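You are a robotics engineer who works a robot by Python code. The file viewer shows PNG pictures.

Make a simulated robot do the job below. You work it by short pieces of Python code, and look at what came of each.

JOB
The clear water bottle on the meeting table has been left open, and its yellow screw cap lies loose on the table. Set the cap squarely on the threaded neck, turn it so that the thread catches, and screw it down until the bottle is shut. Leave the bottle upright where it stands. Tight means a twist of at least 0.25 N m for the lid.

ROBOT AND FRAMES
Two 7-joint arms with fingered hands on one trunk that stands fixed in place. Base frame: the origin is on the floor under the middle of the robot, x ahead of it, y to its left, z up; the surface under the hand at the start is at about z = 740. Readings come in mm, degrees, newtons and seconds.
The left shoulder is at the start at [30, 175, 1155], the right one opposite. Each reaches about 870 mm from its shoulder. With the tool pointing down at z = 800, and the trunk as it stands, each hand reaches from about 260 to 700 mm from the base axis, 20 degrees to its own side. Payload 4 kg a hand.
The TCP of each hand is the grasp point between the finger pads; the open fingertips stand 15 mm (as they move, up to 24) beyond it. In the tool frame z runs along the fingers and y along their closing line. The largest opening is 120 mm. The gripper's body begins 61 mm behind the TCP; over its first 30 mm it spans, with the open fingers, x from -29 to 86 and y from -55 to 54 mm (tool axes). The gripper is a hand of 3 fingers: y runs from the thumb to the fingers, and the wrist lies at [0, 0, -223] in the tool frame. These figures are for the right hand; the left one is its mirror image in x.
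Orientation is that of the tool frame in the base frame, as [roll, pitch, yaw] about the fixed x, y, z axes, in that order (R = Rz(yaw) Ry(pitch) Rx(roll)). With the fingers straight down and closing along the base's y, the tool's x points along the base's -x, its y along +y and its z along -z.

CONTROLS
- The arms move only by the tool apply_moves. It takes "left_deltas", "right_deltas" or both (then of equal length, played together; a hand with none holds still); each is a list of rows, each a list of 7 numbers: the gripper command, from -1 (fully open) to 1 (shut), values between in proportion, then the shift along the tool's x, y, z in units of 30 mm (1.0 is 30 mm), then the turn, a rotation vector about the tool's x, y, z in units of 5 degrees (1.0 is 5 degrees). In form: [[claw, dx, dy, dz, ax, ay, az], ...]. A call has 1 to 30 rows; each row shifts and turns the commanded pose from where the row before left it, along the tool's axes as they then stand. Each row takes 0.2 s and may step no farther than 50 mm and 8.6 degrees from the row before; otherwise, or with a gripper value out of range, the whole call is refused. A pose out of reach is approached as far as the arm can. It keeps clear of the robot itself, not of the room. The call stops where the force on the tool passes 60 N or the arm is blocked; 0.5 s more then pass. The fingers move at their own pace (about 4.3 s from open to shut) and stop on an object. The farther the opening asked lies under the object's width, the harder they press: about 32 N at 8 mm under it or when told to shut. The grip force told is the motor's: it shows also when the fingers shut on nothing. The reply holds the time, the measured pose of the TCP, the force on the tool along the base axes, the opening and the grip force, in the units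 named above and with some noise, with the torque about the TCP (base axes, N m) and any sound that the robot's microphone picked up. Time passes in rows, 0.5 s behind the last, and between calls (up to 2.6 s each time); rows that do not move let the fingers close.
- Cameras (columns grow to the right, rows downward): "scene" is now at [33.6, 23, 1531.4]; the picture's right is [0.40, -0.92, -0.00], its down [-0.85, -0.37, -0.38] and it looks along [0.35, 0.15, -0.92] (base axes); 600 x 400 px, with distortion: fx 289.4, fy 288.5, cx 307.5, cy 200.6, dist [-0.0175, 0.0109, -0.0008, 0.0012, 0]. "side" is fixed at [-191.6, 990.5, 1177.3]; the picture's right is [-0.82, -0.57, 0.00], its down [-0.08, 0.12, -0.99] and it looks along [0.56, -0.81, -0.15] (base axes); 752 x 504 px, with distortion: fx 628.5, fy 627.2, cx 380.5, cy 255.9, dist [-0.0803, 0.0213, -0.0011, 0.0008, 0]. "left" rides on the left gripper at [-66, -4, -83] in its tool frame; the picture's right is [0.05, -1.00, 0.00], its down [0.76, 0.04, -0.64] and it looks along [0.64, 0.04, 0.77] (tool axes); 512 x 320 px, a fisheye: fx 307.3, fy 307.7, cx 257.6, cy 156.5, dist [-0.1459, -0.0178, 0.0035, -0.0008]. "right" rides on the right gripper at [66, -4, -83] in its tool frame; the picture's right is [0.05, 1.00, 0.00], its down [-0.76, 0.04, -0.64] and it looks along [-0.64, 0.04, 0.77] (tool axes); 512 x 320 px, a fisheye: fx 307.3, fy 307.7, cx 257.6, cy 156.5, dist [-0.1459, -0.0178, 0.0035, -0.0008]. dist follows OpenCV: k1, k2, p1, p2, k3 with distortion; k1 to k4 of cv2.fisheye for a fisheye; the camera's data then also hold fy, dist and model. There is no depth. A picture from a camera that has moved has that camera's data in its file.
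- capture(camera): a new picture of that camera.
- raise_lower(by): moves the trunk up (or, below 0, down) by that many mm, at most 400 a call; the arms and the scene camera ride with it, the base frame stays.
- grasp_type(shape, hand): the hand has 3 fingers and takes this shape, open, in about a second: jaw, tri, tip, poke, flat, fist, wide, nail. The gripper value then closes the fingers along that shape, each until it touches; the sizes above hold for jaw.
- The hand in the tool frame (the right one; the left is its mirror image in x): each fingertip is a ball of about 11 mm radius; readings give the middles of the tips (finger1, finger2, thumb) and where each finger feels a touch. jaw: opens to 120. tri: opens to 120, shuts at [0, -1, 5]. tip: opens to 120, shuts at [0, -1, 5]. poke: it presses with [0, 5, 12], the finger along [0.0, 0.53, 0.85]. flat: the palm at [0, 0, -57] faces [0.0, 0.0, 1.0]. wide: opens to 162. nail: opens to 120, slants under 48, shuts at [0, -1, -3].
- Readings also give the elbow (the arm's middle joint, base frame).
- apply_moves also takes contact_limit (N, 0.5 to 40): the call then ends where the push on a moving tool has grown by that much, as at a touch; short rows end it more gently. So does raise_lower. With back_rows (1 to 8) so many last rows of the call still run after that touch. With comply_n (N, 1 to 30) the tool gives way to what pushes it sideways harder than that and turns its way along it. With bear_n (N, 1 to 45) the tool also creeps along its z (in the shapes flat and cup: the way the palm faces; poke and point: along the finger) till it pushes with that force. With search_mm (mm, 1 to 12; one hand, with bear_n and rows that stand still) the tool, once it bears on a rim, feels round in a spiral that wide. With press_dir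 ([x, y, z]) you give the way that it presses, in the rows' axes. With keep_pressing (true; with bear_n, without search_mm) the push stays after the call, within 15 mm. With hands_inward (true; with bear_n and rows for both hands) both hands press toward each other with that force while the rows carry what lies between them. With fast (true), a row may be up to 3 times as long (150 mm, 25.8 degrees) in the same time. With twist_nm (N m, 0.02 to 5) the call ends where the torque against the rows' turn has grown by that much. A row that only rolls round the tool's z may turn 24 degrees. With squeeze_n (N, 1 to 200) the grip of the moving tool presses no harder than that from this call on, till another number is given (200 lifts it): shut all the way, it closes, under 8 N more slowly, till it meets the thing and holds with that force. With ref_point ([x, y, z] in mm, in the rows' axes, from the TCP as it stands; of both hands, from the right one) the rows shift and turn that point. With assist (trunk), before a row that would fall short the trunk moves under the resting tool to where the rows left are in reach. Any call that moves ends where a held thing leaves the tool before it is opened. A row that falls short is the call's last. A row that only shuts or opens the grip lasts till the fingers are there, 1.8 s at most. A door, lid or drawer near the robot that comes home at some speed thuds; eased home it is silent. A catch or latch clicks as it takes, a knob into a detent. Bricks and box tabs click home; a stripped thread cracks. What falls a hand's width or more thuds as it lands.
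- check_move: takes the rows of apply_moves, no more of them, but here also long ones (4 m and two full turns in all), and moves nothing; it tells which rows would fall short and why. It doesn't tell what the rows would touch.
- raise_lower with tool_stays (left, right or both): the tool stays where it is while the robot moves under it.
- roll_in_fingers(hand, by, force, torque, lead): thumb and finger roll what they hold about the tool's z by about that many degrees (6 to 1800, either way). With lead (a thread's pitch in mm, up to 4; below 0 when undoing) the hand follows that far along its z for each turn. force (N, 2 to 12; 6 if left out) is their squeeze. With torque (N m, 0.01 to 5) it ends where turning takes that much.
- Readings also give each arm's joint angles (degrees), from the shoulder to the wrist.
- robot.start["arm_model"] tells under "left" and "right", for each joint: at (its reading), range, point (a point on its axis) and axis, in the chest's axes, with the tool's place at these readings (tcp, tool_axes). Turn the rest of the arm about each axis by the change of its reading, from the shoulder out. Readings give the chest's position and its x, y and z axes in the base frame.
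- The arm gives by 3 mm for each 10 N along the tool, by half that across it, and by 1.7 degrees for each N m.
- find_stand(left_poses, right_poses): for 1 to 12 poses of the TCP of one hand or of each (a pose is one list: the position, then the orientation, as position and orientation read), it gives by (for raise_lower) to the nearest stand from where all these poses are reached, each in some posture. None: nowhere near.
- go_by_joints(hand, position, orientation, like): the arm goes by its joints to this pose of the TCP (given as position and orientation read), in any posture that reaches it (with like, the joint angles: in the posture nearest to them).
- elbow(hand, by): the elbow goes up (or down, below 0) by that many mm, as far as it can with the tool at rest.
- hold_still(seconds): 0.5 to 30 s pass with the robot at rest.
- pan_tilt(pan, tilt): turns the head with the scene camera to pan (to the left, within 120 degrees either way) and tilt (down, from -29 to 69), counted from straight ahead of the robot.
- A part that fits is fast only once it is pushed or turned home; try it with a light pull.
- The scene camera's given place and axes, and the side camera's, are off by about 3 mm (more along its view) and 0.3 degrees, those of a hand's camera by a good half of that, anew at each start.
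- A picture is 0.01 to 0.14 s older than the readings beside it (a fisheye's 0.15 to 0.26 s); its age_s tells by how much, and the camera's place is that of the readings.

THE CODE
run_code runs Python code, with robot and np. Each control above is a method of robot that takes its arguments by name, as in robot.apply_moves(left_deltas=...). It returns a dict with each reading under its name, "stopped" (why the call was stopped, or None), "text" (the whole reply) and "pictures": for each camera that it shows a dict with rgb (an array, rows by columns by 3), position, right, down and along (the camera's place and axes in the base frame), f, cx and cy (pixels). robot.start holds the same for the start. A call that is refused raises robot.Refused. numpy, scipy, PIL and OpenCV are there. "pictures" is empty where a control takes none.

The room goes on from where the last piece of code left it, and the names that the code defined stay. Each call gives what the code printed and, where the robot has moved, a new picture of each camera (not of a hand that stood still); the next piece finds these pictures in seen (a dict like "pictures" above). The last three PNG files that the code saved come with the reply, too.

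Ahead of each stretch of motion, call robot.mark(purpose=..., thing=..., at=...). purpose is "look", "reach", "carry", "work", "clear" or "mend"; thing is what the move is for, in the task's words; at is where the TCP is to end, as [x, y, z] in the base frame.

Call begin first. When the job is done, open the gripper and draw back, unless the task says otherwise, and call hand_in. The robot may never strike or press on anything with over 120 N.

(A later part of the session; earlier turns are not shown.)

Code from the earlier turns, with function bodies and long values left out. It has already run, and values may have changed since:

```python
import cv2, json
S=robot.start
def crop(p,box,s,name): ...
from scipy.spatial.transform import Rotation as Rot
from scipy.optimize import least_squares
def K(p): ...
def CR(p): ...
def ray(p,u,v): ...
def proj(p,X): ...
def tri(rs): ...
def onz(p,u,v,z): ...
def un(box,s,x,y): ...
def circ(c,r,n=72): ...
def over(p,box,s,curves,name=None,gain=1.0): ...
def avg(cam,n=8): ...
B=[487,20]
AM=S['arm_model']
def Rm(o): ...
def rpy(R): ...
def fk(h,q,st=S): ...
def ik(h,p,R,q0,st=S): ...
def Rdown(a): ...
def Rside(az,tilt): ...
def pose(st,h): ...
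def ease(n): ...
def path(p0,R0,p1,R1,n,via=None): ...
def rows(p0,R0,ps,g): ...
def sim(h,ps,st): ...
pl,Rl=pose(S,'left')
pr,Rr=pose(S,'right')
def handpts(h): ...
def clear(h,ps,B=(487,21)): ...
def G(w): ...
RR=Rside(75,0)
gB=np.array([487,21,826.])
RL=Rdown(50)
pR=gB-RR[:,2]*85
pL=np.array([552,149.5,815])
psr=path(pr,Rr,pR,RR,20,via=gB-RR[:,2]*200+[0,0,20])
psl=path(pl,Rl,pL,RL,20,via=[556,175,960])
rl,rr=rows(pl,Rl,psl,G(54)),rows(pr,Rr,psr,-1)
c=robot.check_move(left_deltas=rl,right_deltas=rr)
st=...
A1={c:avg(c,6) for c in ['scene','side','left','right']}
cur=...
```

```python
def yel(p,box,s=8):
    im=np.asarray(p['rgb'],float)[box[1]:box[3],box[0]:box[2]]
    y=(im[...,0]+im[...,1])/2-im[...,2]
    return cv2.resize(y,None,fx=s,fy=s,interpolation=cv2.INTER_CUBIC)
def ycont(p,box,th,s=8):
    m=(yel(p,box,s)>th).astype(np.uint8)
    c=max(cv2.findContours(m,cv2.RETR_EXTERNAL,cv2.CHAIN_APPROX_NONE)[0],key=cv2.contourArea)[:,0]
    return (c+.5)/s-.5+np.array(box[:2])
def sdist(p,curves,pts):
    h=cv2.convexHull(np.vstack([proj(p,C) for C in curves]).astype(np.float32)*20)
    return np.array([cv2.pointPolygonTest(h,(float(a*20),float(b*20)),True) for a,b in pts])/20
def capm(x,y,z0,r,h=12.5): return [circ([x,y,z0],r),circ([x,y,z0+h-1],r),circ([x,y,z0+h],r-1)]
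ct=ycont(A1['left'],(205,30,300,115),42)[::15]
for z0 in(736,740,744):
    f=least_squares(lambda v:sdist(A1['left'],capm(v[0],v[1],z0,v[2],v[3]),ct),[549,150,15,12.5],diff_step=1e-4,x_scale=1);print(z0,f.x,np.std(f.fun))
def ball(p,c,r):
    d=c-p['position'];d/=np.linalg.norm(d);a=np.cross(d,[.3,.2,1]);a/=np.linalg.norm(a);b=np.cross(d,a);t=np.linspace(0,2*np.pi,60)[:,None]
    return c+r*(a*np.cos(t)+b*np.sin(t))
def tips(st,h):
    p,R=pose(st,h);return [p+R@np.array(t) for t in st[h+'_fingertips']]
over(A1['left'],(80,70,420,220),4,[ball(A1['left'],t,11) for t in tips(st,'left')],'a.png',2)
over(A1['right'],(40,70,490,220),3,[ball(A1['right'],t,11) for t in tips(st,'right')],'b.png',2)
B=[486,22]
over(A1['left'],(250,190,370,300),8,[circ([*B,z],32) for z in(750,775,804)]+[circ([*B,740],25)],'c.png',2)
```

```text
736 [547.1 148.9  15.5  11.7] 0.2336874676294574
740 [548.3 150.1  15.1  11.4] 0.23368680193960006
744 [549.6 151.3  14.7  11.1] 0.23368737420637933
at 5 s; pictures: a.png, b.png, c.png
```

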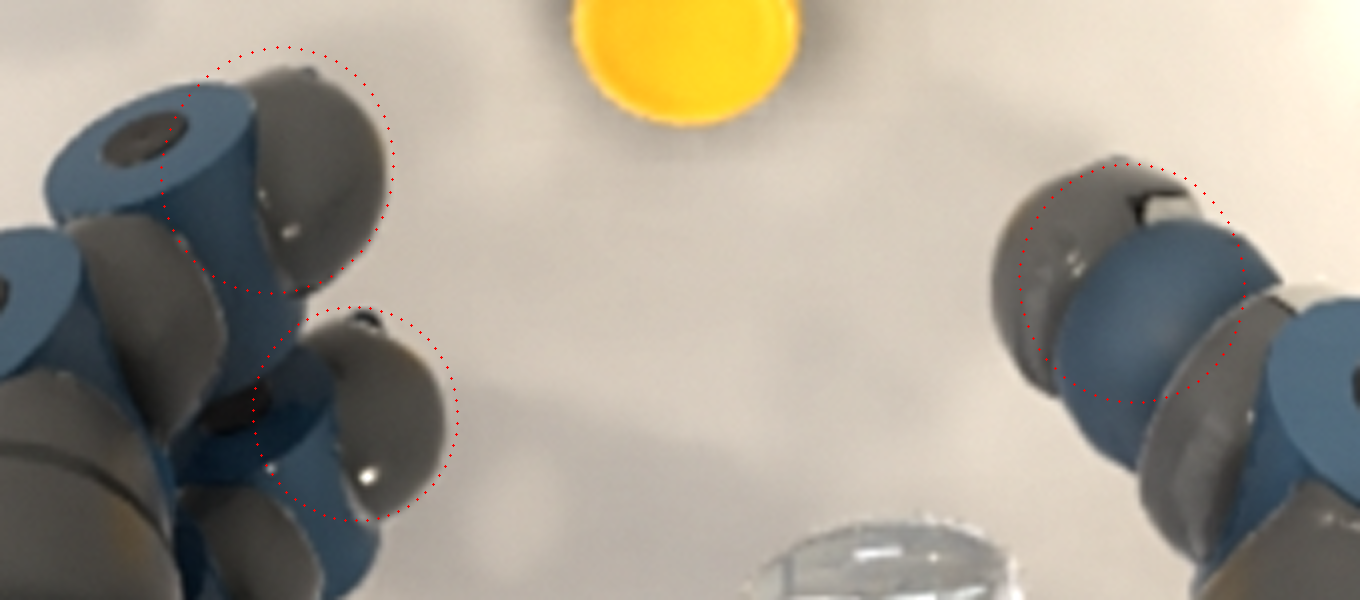

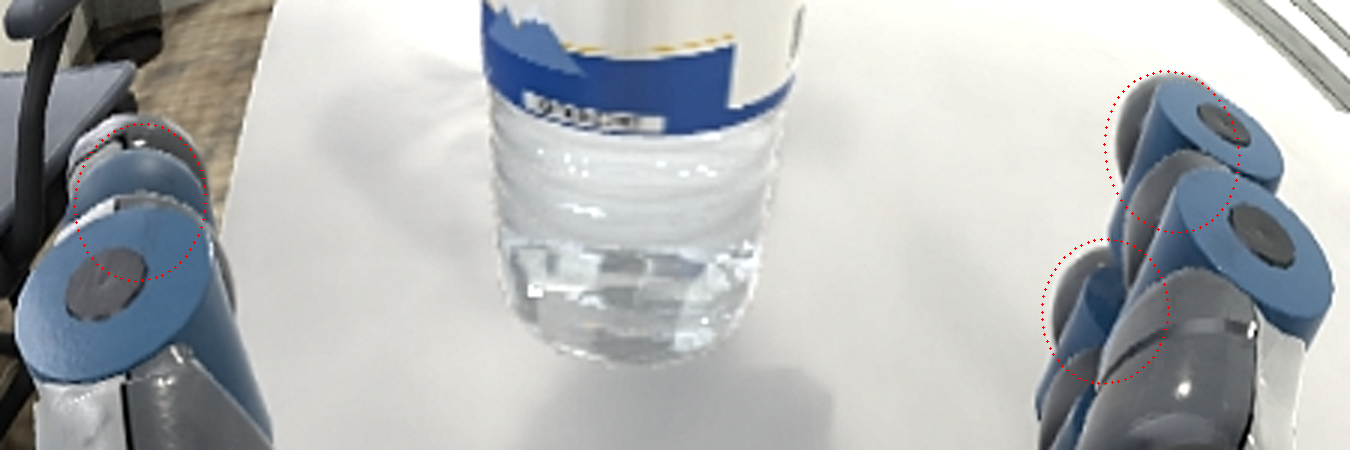

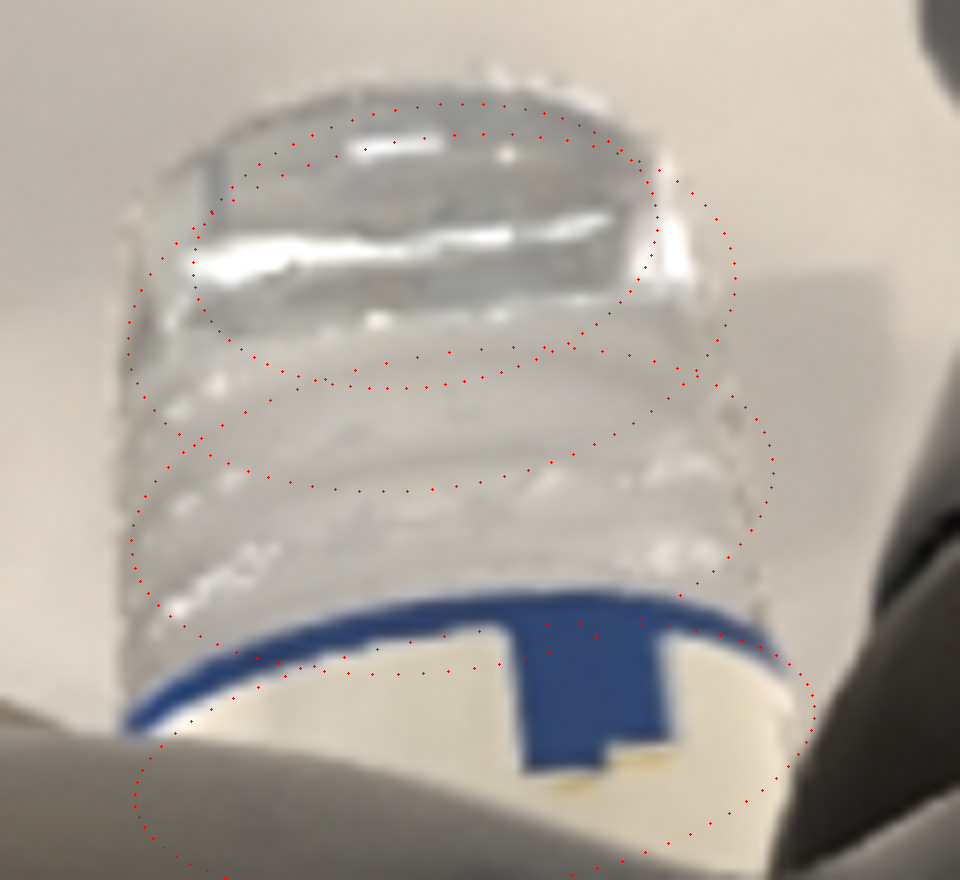

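```python
def show(st,hs=('left','right')):
    print('t',st['time_s'],'stopped',st['stopped'])
    for l in st['text'].split('\n'):
        if any(k in l for k in('elbow','chest axes','head pan','trunk travel','_shape','time_s')): continue
        if (l.startswith('left') and 'left' not in hs) or (l.startswith('right') and 'right' not in hs): continue
        print(l)
pl,Rl=pose(st,'left');pr,Rr=pose(st,'right')
gB=np.array([487.3,24.5,827.])-RR[:,2]*2
gC=np.array([550.7,150.4,764.])
rl=rows(pl,Rl,path(pl,Rl,gC,RL,8),G(50));rr=rows(pr,Rr,path(pr,Rr,gB,RR,8),G(88))
robot.mark(purpose='reach',thing='yellow screw cap (left hand) and water bottle (right hand)',at=[550.7,150.4,757])
st=robot.apply_moves(left_deltas=rl,right_deltas=rr);show(st)
A2={c:avg(c,4) for c in ['side','left','right']}
ct=ycont(A2['left'],(180,60,340,200),42)[::15]
for z0 in(736,740,744):
    f=least_squares(lambda v:sdist(A2['left'],capm(v[0],v[1],z0,v[2],v[3]),ct),[549,150,15,12.5],diff_step=1e-4,x_scale=1);print(z0,f.x,np.std(f.fun))
over(A2['side'],(280,350,350,415),12,[],'c.png',1.4)
```

```text
t 6.6 stopped None
left_position: [549.8, 149.1, 763.0]
left_orientation: [179.9, 0.2, -130.0]
left_ft_force: [0.8, -0.4, 0.2]
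left_torque: [-0.02, 0.02, -0.01]
left_width: 51.7
left_gripper_force: 0.0
left_fingertips: [[-15.0, 35.4, 4.2], [15.3, 35.5, 4.7], [-0.3, -36.9, 3.0]]
left_joint angles: [-9.7, 73.5, -21.6, 77.0, 0.8, 31.7, 142.4]
right_position: [485.8, 24.9, 828.1]
right_orientation: [-144.7, -89.7, 40.1]
right_ft_force: [0.3, 0.6, -0.6]
right_torque: [-0.01, -0.02, -0.03]
right_width: 87.6
right_gripper_force: 0.1
right_fingertips: [[13.9, 53.9, 5.4], [-14.3, 54.4, 5.5], [-0.5, -56.3, 2.7]]
right_joint angles: [43.6, 92.1, 32.6, 86.7, 47.0, 44.1, -71.4]
left joints allow a turn about the tool's z of: [350.0, -60.0]
right joints allow a turn about the tool's z of: [250.0, -150.0]
chest position: [0.4, -0.7, 1155.7]
736 [547.5 147.2  14.7  13.9] 1.3722465885552242
740 [549.2 149.   14.1  13.5] 1.3722494481666494
744 [550.9 150.8  13.6  13. ] 1.3722471744098361
at 7 s; pictures: scene, right, left, side, c.png
```

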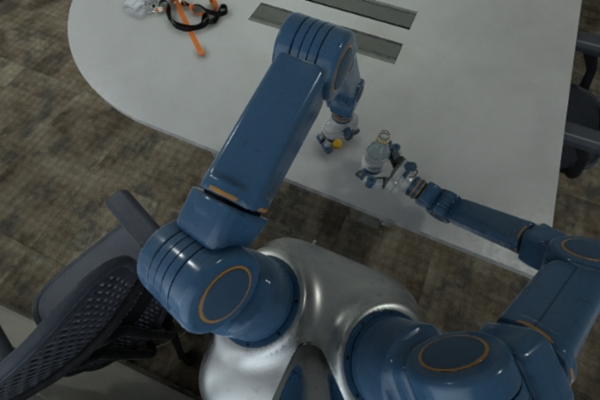

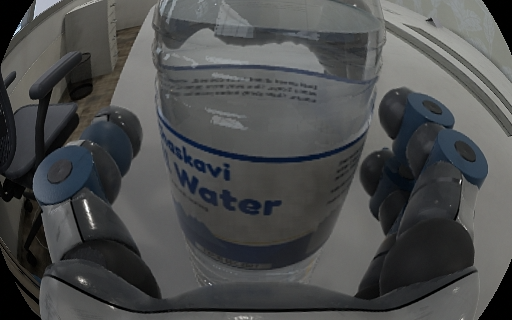

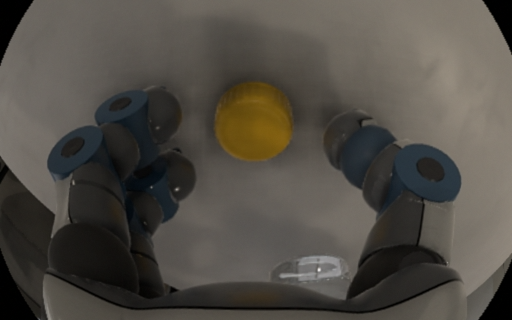

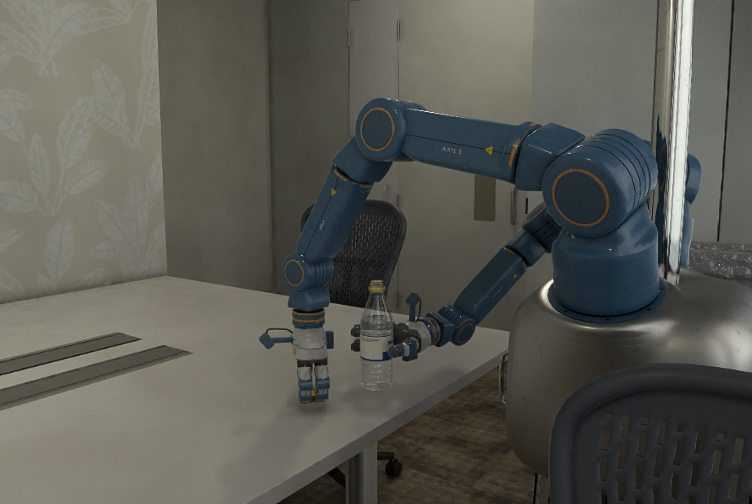

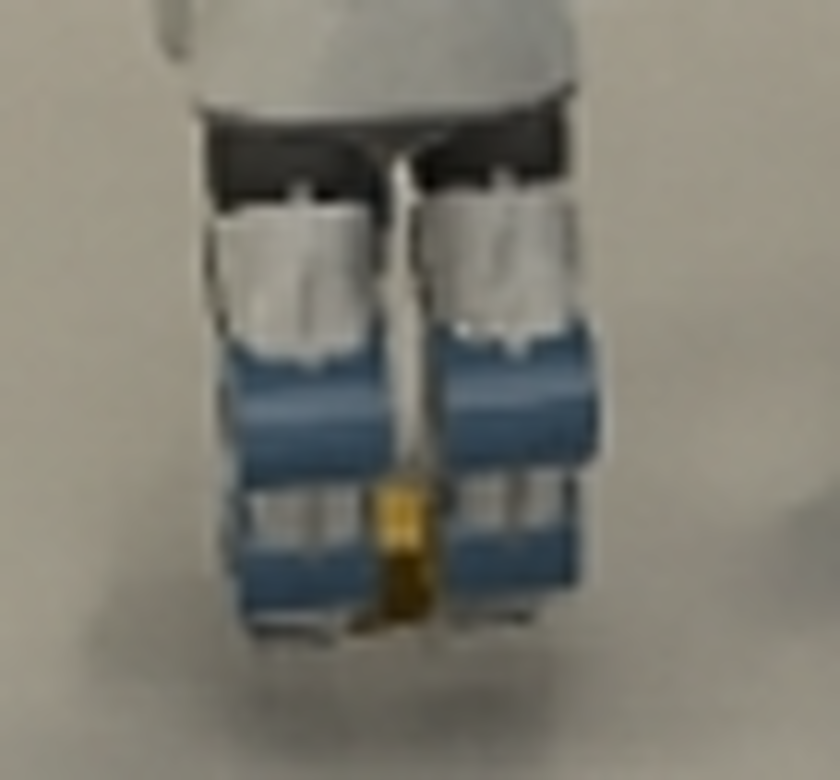

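```python
def yel(p,box,s=8):
    im=np.asarray(p['rgb'],float)[box[1]:box[3],box[0]:box[2]]
    y=100*((im[...,0]+im[...,1])/2-im[...,2])/((im[...,0]+im[...,1])/2+3)
    return cv2.resize(y,None,fx=s,fy=s,interpolation=cv2.INTER_CUBIC)
c1=ycont(A1['left'],(205,30,300,115),45)[::15];c2=ycont(A2['left'],(180,60,340,200),45)[::15]
f=least_squares(lambda v:np.r_[sdist(A1['left'],capm(*v),c1),sdist(A2['left'],capm(*v),c2)],[549,150,740,15,12.5],diff_step=1e-4);print(f.x,np.std(f.fun))
over(A2['left'],(200,70,310,175),8,capm(*f.x),'a.png',2)
for z0 in(736,740,744):
    f=least_squares(lambda v:sdist(A2['left'],capm(v[0],v[1],z0,v[2],v[3]),c2),[549,150,15,12.5],diff_step=1e-4,x_scale=1);print(z0,f.x,np.std(f.fun))
over(A2['right'],(100,0,440,300),3,[circ([487.3,24.5,z],32) for z in(851,803)],'b.png',1.6)
```

```text
[550.2 150.7 742.6  14.4  12.6] 0.8690267450702881
736 [547.7 147.7  15.2  13.7] 0.26862200313029505
740 [549.4 149.5  14.6  13.3] 0.26862142422100177
744 [551.1 151.2  14.1  12.8] 0.2686222383747556
at 7 s; pictures: a.png, b.png
```

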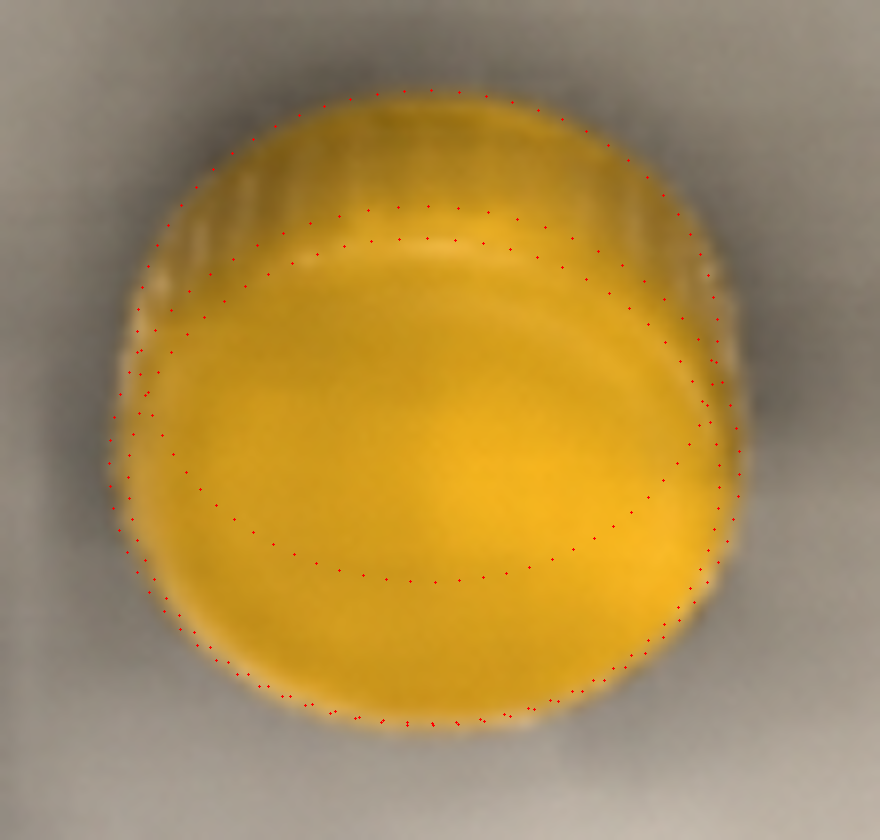

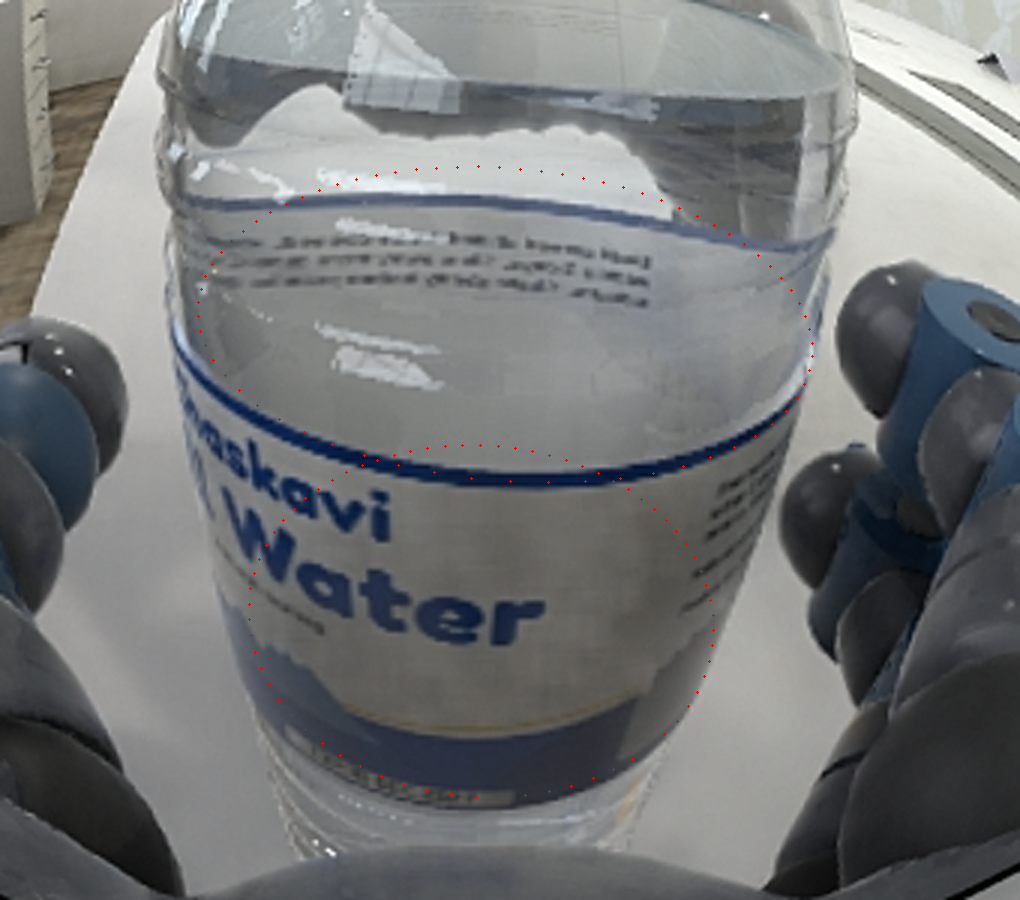

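```python
def tang(p,uv,c):
    o,d=ray(p,*uv);d=d[:2]/np.linalg.norm(d[:2]);w=np.array(c[:2])-o[:2];return abs(w[0]*d[1]-w[1]*d[0])
obs=[(A1['right'],un((170,0),5,*q)) for q in[(150,95),(722,125),(154,465),(677,480)]]+[(A2['right'],un((100,0),3,*q)) for q in[(168,315),(823,325),(222,610),(757,570)]]
f=least_squares(lambda v:[tang(p,uv,v)-v[2] for p,uv in obs],[487,22,32]);print(f.x,f.fun)
pr,Rr=pose(st,'right');print('bottle in tool',Rr.T@(np.r_[f.x[:2],pr[2]]-pr))
st=robot.apply_moves(left_deltas=[[G(44),-0.2/30,-0.2/30,2/30,0,0,0]]*2+[[G(44),0,0,1/30,0,0,0]]*8+[[G(44),0,0,-0.8/30,0,0,0]],contact_limit=2.5,back_rows=1);show(st,['left'])
```

```text
[486.2  22.6  32.9] [-0.8  0.4 -0.7  0.7  0.8 -1.2  0.8  0. ]
bottle in tool [-0.   1.  -2.1]
t 9.0 stopped None
left_position: [550.5, 149.2, 757.9]
left_orientation: [179.9, 0.2, -130.0]
left_ft_force: [-0.1, -0.6, -0.9]
left_torque: [0.03, 0.01, 0.0]
left_width: 43.9
left_gripper_force: 0.0
left_fingertips: [[-15.2, 32.5, 4.5], [14.9, 33.1, 4.4], [0.6, -34.3, 3.4]]
left_joint angles: [-9.4, 74.3, -21.5, 76.3, 1.0, 31.5, 142.3]
left joints allow a turn about the tool's z of: [350.0, -60.0]
a touch in row 8; it went on from row 11
chest position: [0.4, -0.7, 1155.7]
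at 9 s; pictures: scene, right, left, side
```

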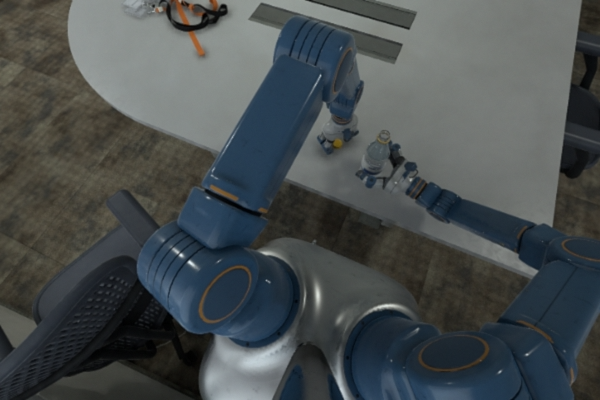

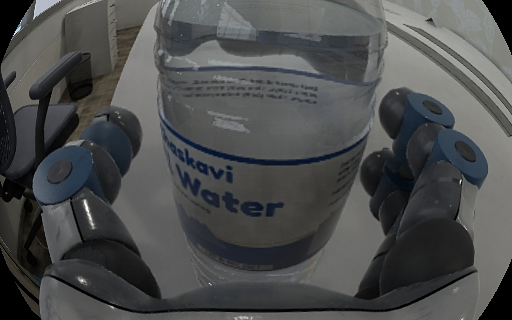

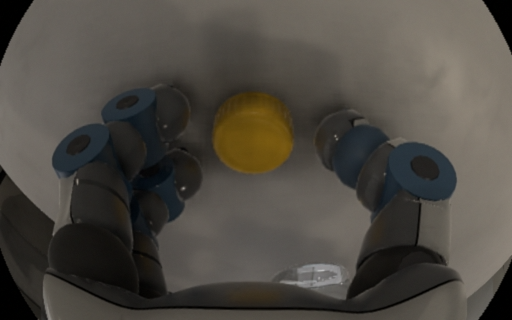

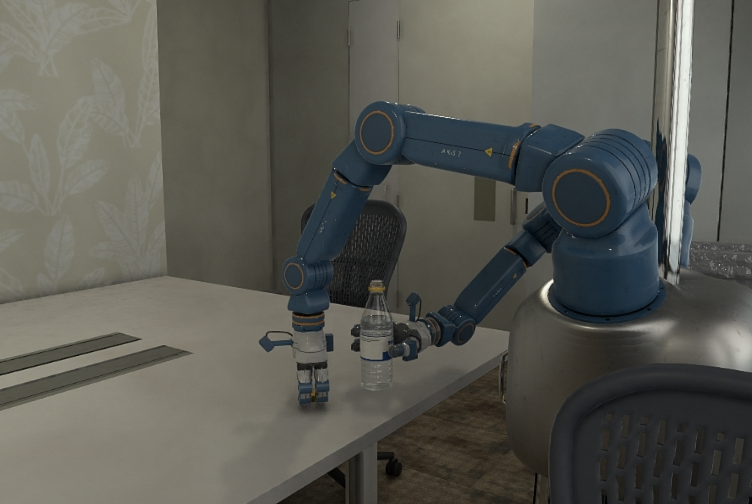

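```python
rr=[[1,0,0.7/30,-2/30,0,0,0]]*2+[[1,0,0,0,0,0,0]]*2
rl=[[1,0,0,0,0,0,0]]*4
st=robot.apply_moves(left_deltas=rl,right_deltas=rr,squeeze_n=15);show(st)
A3={c:avg(c,6) for c in ['side','left','right','scene']}
B=[487,20]
cur=[circ([*B,951],13),circ([*B,936],16),circ([*B,848],31),circ([*B,800],31),circ([*B,742],30)]
over(A3['side'],(285,270,415,415),7,cur,'a.png',1.4)
over(A3['left'],(150,60,380,220),5,[],'b.png',2)
```

```text
t 10.3 stopped None
left_position: [550.0, 149.4, 758.3]
left_orientation: [-180.0, 0.3, -130.0]
left_ft_force: [-0.6, 0.1, 0.1]
left_mean force: [0.02, -0.21, 0.28]
left_torque: [-0.03, 0.02, 0.02]
left_width: 20.8
left_gripper_force: 15.1
left_fingertips: [[-15.1, 21.1, 5.1], [16.1, 20.3, 5.3], [-0.1, -24.3, 4.0]]
left_touch: [[-10.1, 14.1, 6.2], [10.3, 13.8, 4.2], [-1.2, -14.0, 5.1]]
left_joint angles: [-9.4, 74.2, -21.5, 76.3, 1.0, 31.5, 142.3]
right_position: [486.2, 20.1, 826.4]
right_orientation: [-151.6, -89.6, 47.1]
right_ft_force: [-0.5, 1.2, 1.4]
right_mean force: [-0.04, -0.12, 0.12]
right_torque: [0.03, 0.02, 0.0]
right_width: 60.8
right_gripper_force: 0.2
right_fingertips: [[15.0, 40.9, 5.0], [-14.8, 41.3, 4.9], [0.3, -43.0, 2.9]]
right_touch: [-, -, [0.7, -31.4, 4.3]]
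right_joint angles: [43.7, 91.7, 32.4, 86.3, 46.7, 44.8, -71.0]
left joints allow a turn about the tool's z of: [350.0, -60.0]
right joints allow a turn about the tool's z of: [250.0, -150.0]
chest position: [0.2, -0.7, 1155.7]
at 10 s; pictures: scene, right, left, side, a.png, b.png
```

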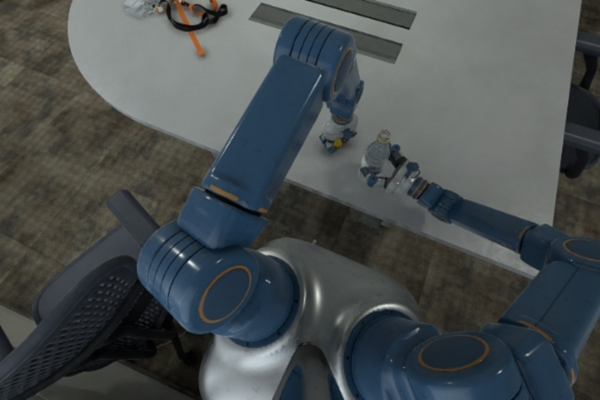

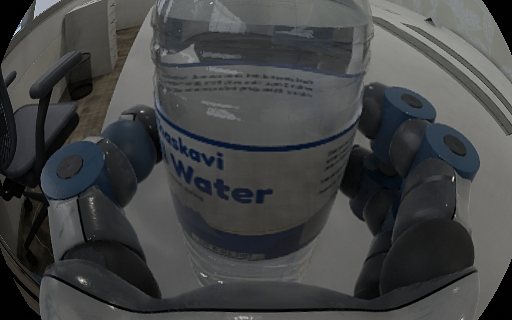

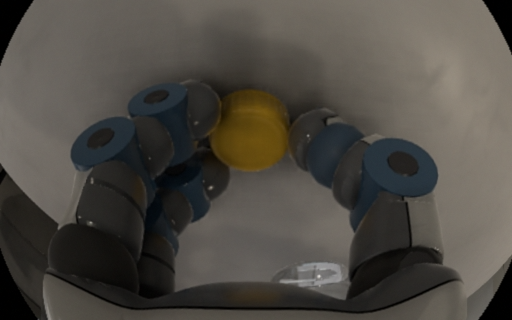

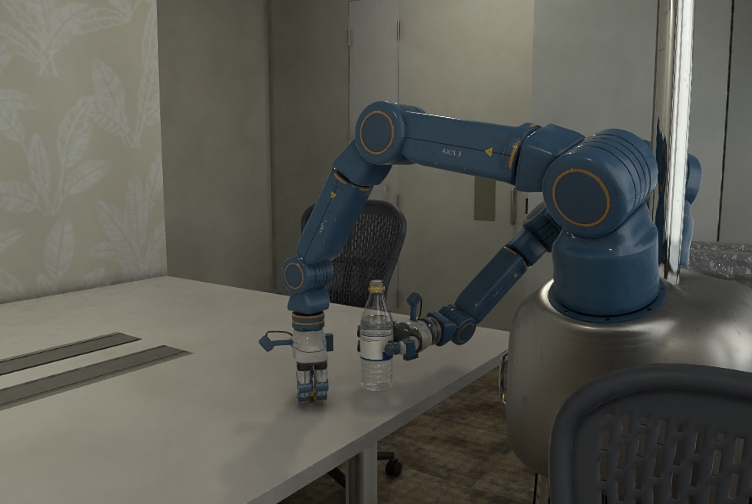

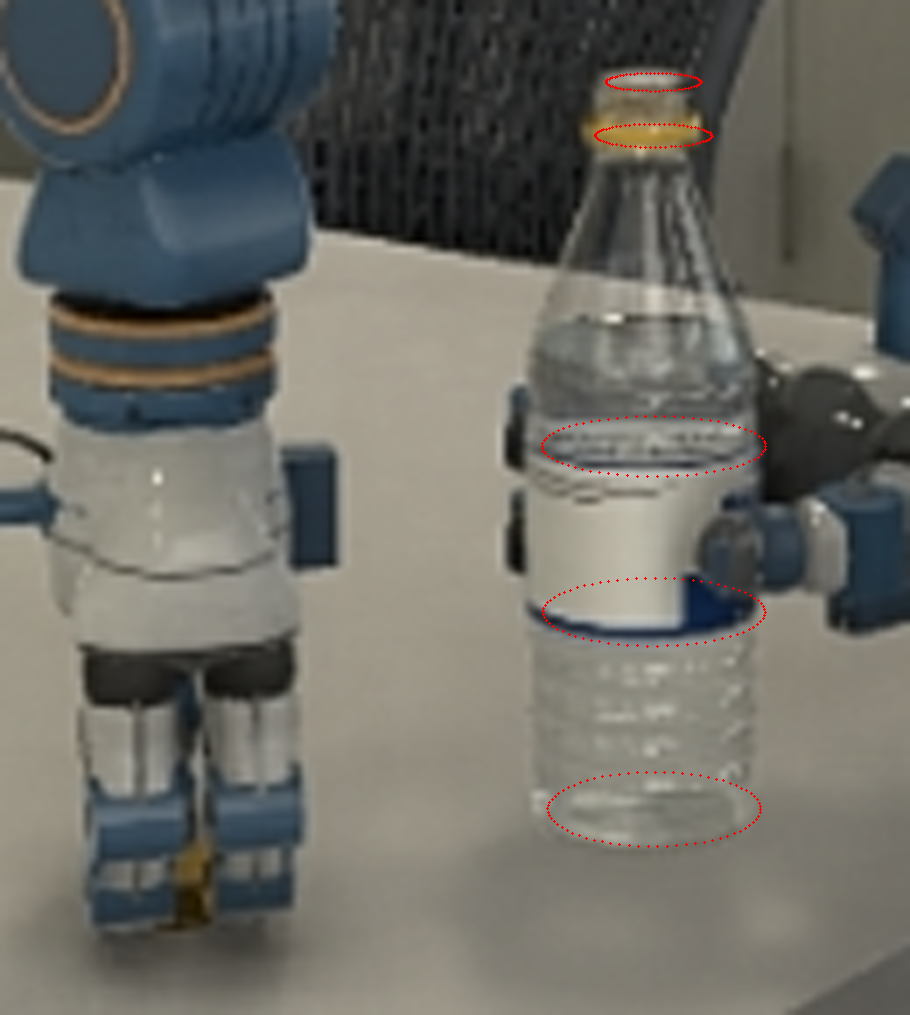

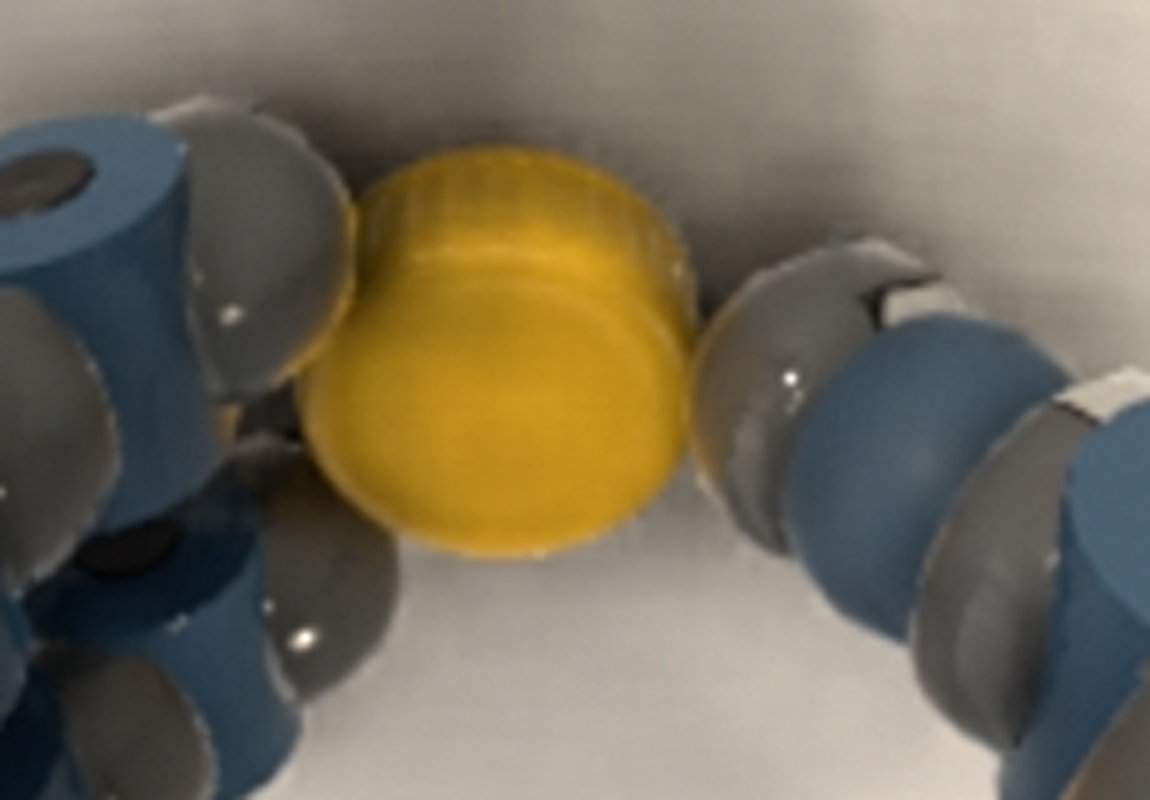

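```python
stG=st
pl,Rl=pose(st,'left')
T=np.array([486.5,23.5,992.])-RL@np.array([0,1.5,0])
P0,P1,P2,P3=pl,pl+[0,0,190],np.array([535,120,1025.]),T
ps=[((1-s)**3*P0+3*s*(1-s)**2*P1+3*s*s*(1-s)*P2+s**3*P3,RL) for s in np.r_[0.008,0.008+0.992*ease(15)]]
print(np.array([p for p,_ in ps]))
rl=rows(pl,RL,ps,1);print(max(np.linalg.norm(r[1:4])*30 for r in rl))
c=robot.check_move(left_deltas=rl);print(c['text'])
robot.mark(purpose='carry',thing='yellow screw cap',at=[487.5,22.5,965])
st=robot.apply_moves(left_deltas=rl);show(st)
A4={c:avg(c,8) for c in ['side','left','right','scene']}
over(A4['side'],(335,225,420,310),11,[circ([*B,951],13),circ([*B,936],16)],'a.png',1.6)
over(A4['left'],(150,20,380,220),5,[],'b.png',2)
over(A4['scene'],(345,90,430,175),11,[circ([*B,951],13),circ([*B,936],16)],'c.png',1.6)
```

```text
[[550.  149.4 762.8]
 [549.9 149.3 777. ]
 [549.7 148.7 803.9]
 [548.8 147.  841.1]
 [547.2 143.9 874.3]
 [545.1 139.6 903.6]
 [542.1 133.7 929. ]
 [538.5 126.4 950.4]
 [534.  117.3 968. ]
 [528.7 106.5 981.7]
 [522.5  93.9 991.5]
 [515.3  79.2 997.4]
 [507.1  62.5 999.4]
 [497.9  43.7 997.6]
 [491.2  29.8 994.3]
 [487.6  22.5 992. ]]
37.2093983812942
every row is in reach
left fingertips at the last pose, as now bent (base frame): [[482.0, 49.0, 987.0], [461.0, 24.0, 987.0], [505.0, 8.0, 989.0]]
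t 13.9 stopped None
left_position: [487.7, 23.7, 991.5]
left_orientation: [179.9, 0.3, -130.0]
left_ft_force: [0.9, 0.3, 0.0]
left_torque: [0.0, 0.0, -0.04]
left_width: 21.7
left_gripper_force: 15.0
left_fingertips: [[-16.0, 20.6, 5.6], [16.4, 19.6, 3.9], [0.1, -21.4, 3.0]]
left_touch: [[-10.6, 14.2, 4.9], [9.9, 14.8, 4.8], [-0.5, -12.5, 4.6]]
left_joint angles: [-38.4, 47.3, -26.7, 95.3, 0.0, 47.0, 158.4]
right_position: [486.2, 20.5, 826.2]
right_orientation: [-143.5, -89.5, 39.0]
right_ft_force: [-1.0, 1.3, 0.0]
right_torque: [-0.03, 0.03, 0.01]
right_width: 56.0
right_gripper_force: 14.7
right_fingertips: [[15.0, 37.6, 4.2], [-15.2, 37.9, 4.5], [0.4, -40.4, 3.2]]
right_touch: [[14.5, 29.2, 4.7], [-15.0, 30.5, 3.3], [0.1, -31.4, 3.4]]
right_joint angles: [43.7, 91.8, 32.4, 86.3, 46.8, 44.7, -71.0]
left joints allow a turn about the tool's z of: [360.0, -60.0]
chest position: [0.1, -0.8, 1155.7]
at 14 s; pictures: scene, right, left, side, a.png, b.png, c.png
```

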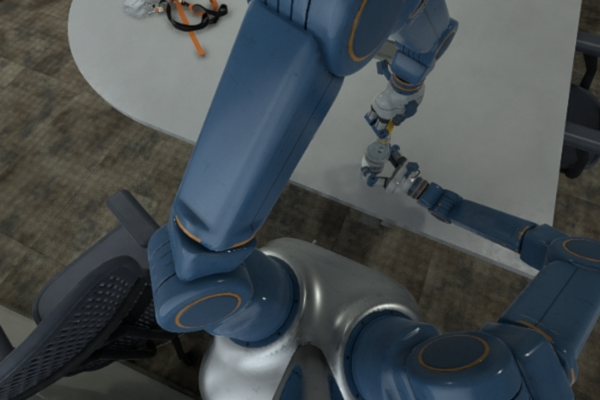

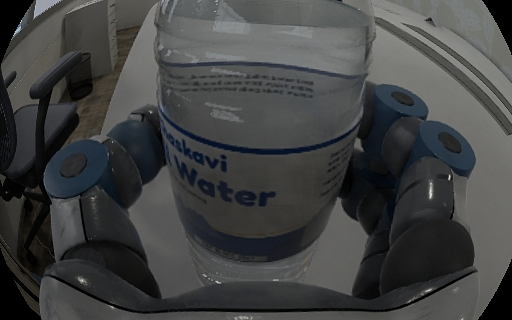

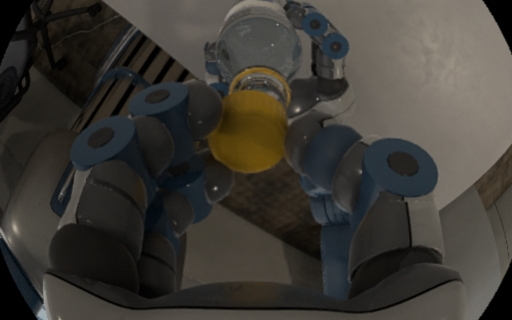

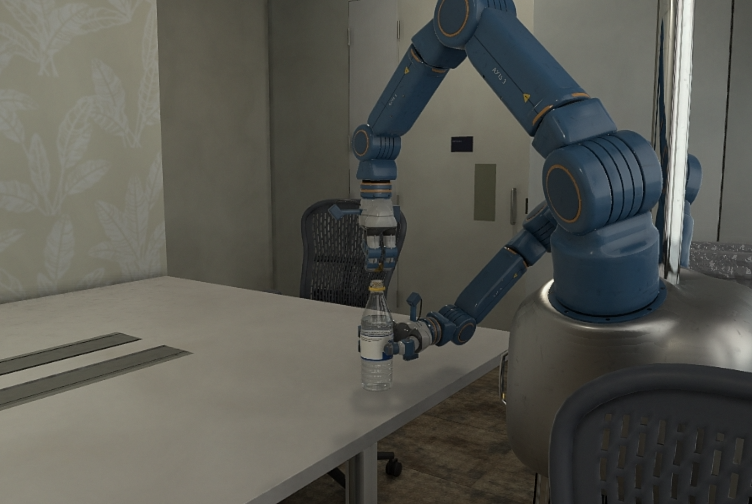

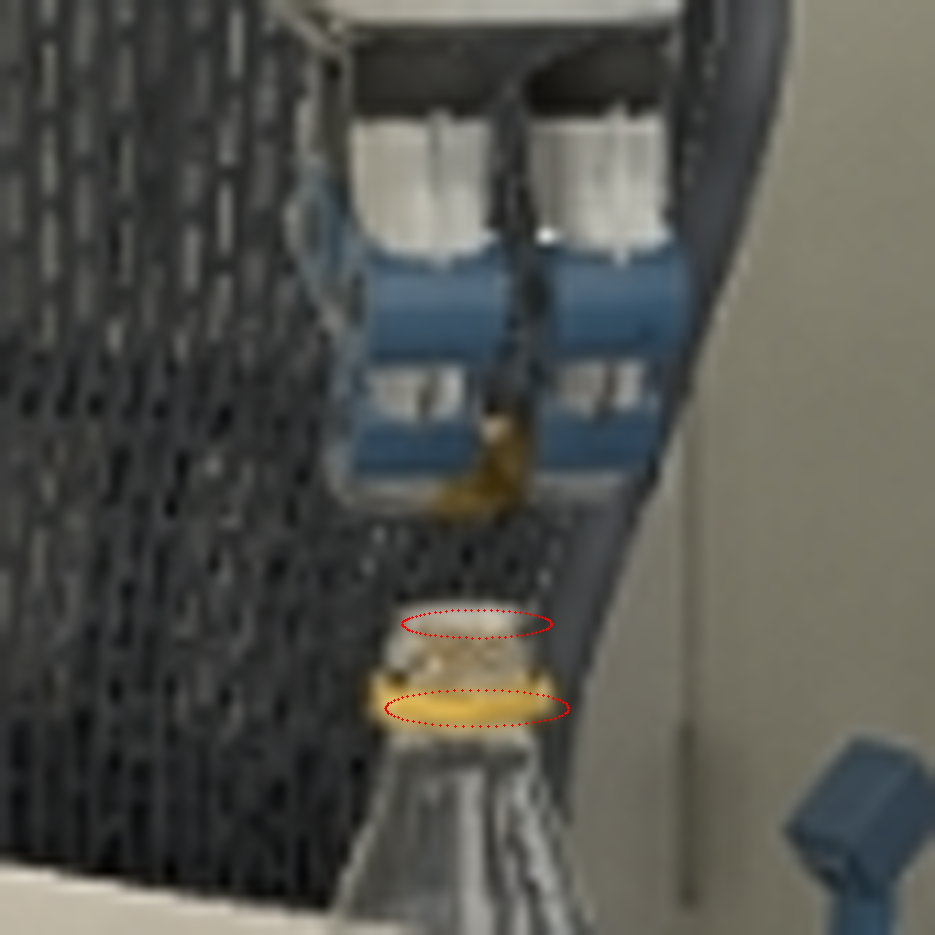

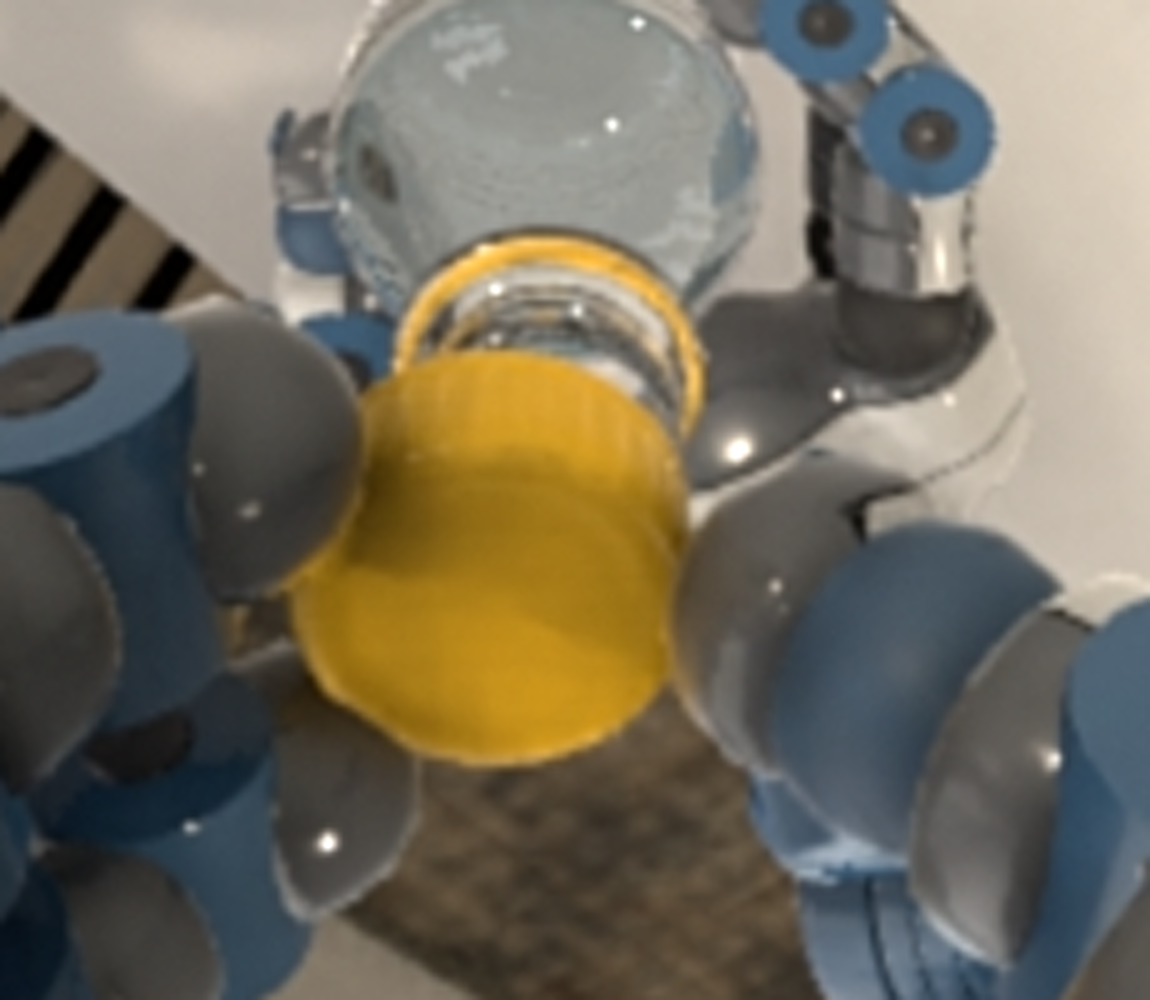

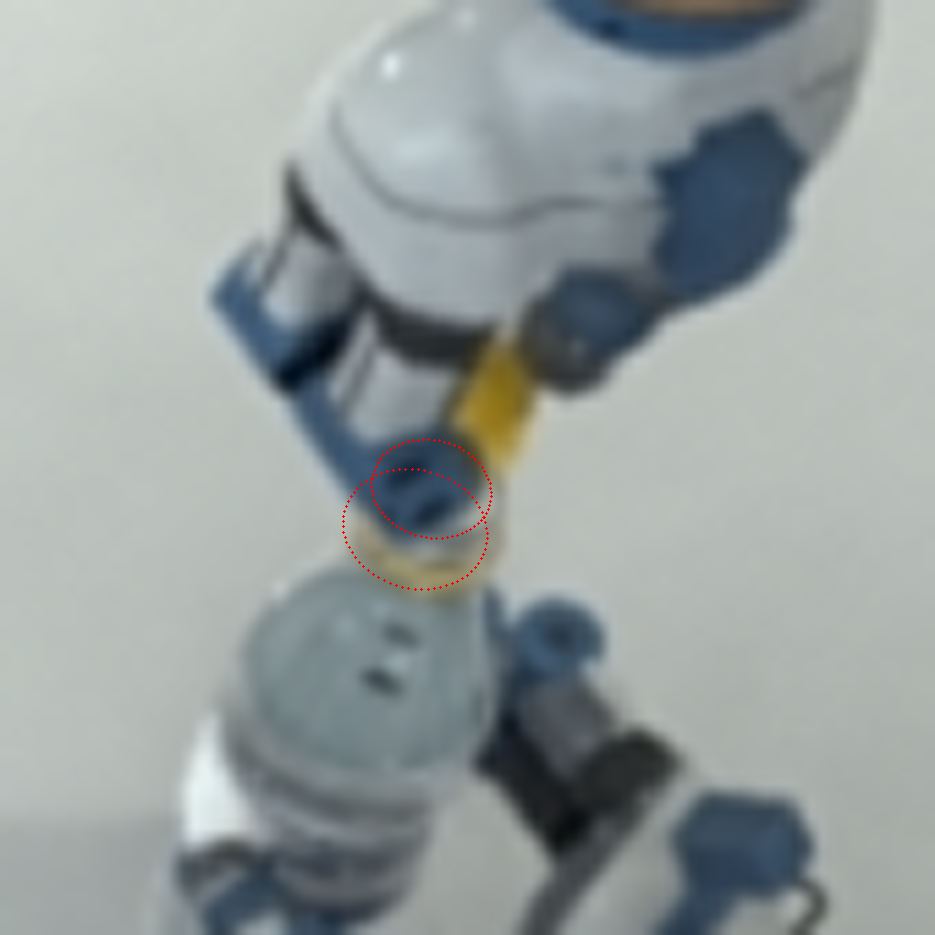

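```python
pl,Rl=pose(st,'left')
p=A4['left']
capE=np.array([un((150,20),5,*q) for q in[(400,375),(450,355),(500,350),(550,357),(600,380),(650,418),(680,465),(689,510),(640,705),(600,737),(550,758),(490,766),(430,757),(293,620),(305,660)]])
ringE=np.array([un((150,20),5,*q) for q in[(396,355),(408,318),(440,275),(490,245),(545,235),(600,245),(650,275),(690,325),(705,375),(698,415)]])
# camera-derived TCP
Rc=CR(p); 
for z0 in(973.5,974.5,975.5):
    f=least_squares(lambda v:sdist(p,capm(v[0],v[1],z0,v[2],v[3]),capE),[486,24,15,12.5],diff_step=1e-4);print('cap',z0,f.x,np.std(f.fun),Rl.T@(np.r_[f.x[:2],z0]-pl))
    if z0==974.5: capfit=f.x
def ringm(x,y,z,r,h=4): return [circ([x,y,z],r),circ([x,y,z+h],r)]
for z0 in(934,936,938):
    f=least_squares(lambda v:sdist(p,ringm(v[0],v[1],z0,v[2]),ringE),[486,24,15],diff_step=1e-4);print('ring',z0,f.x,np.std(f.fun),Rl.T@(np.r_[f.x[:2],z0]-pl))
    if z0==936: ringfit=f.x
cur=capm(*capfit[:2],974.5,*capfit[2:])+ringm(*ringfit[:2],936,ringfit[2])+[circ([*ringfit[:2],952.5],12.5)]
over(p,(195,50,310,185),8,cur,'a.png',2)
over(A4['side'],(355,255,400,300),22,cur,'b.png',1.8)
over(p,(195,0,320,100),8,[circ([*ringfit[:2],z],32) for z in(877,851,803)],'c.png',2)
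```

```text
cap 973.5 [482.7  24.5  15.   13.2] 0.5482696063200124 [ 2.7  4.3 18. ]
cap 974.5 [483.2  25.   14.9  13. ] 0.5482632931762513 [ 2.   4.3 17. ]
cap 975.5 [483.6  25.4  14.7  12.9] 0.5482695268041092 [ 1.4  4.2 16. ]
ring 934 [480.4  15.9  15.9] 0.2999377697647787 [11.   0.5 57.4]
ring 936 [481.1  16.7  15.6] 0.3001700740598884 [ 9.9  0.4 55.4]
ring 938 [481.8  17.5  15.4] 0.30089724124181616 [ 8.8  0.4 53.5]
at 14 s; pictures: a.png, b.png, c.png
```

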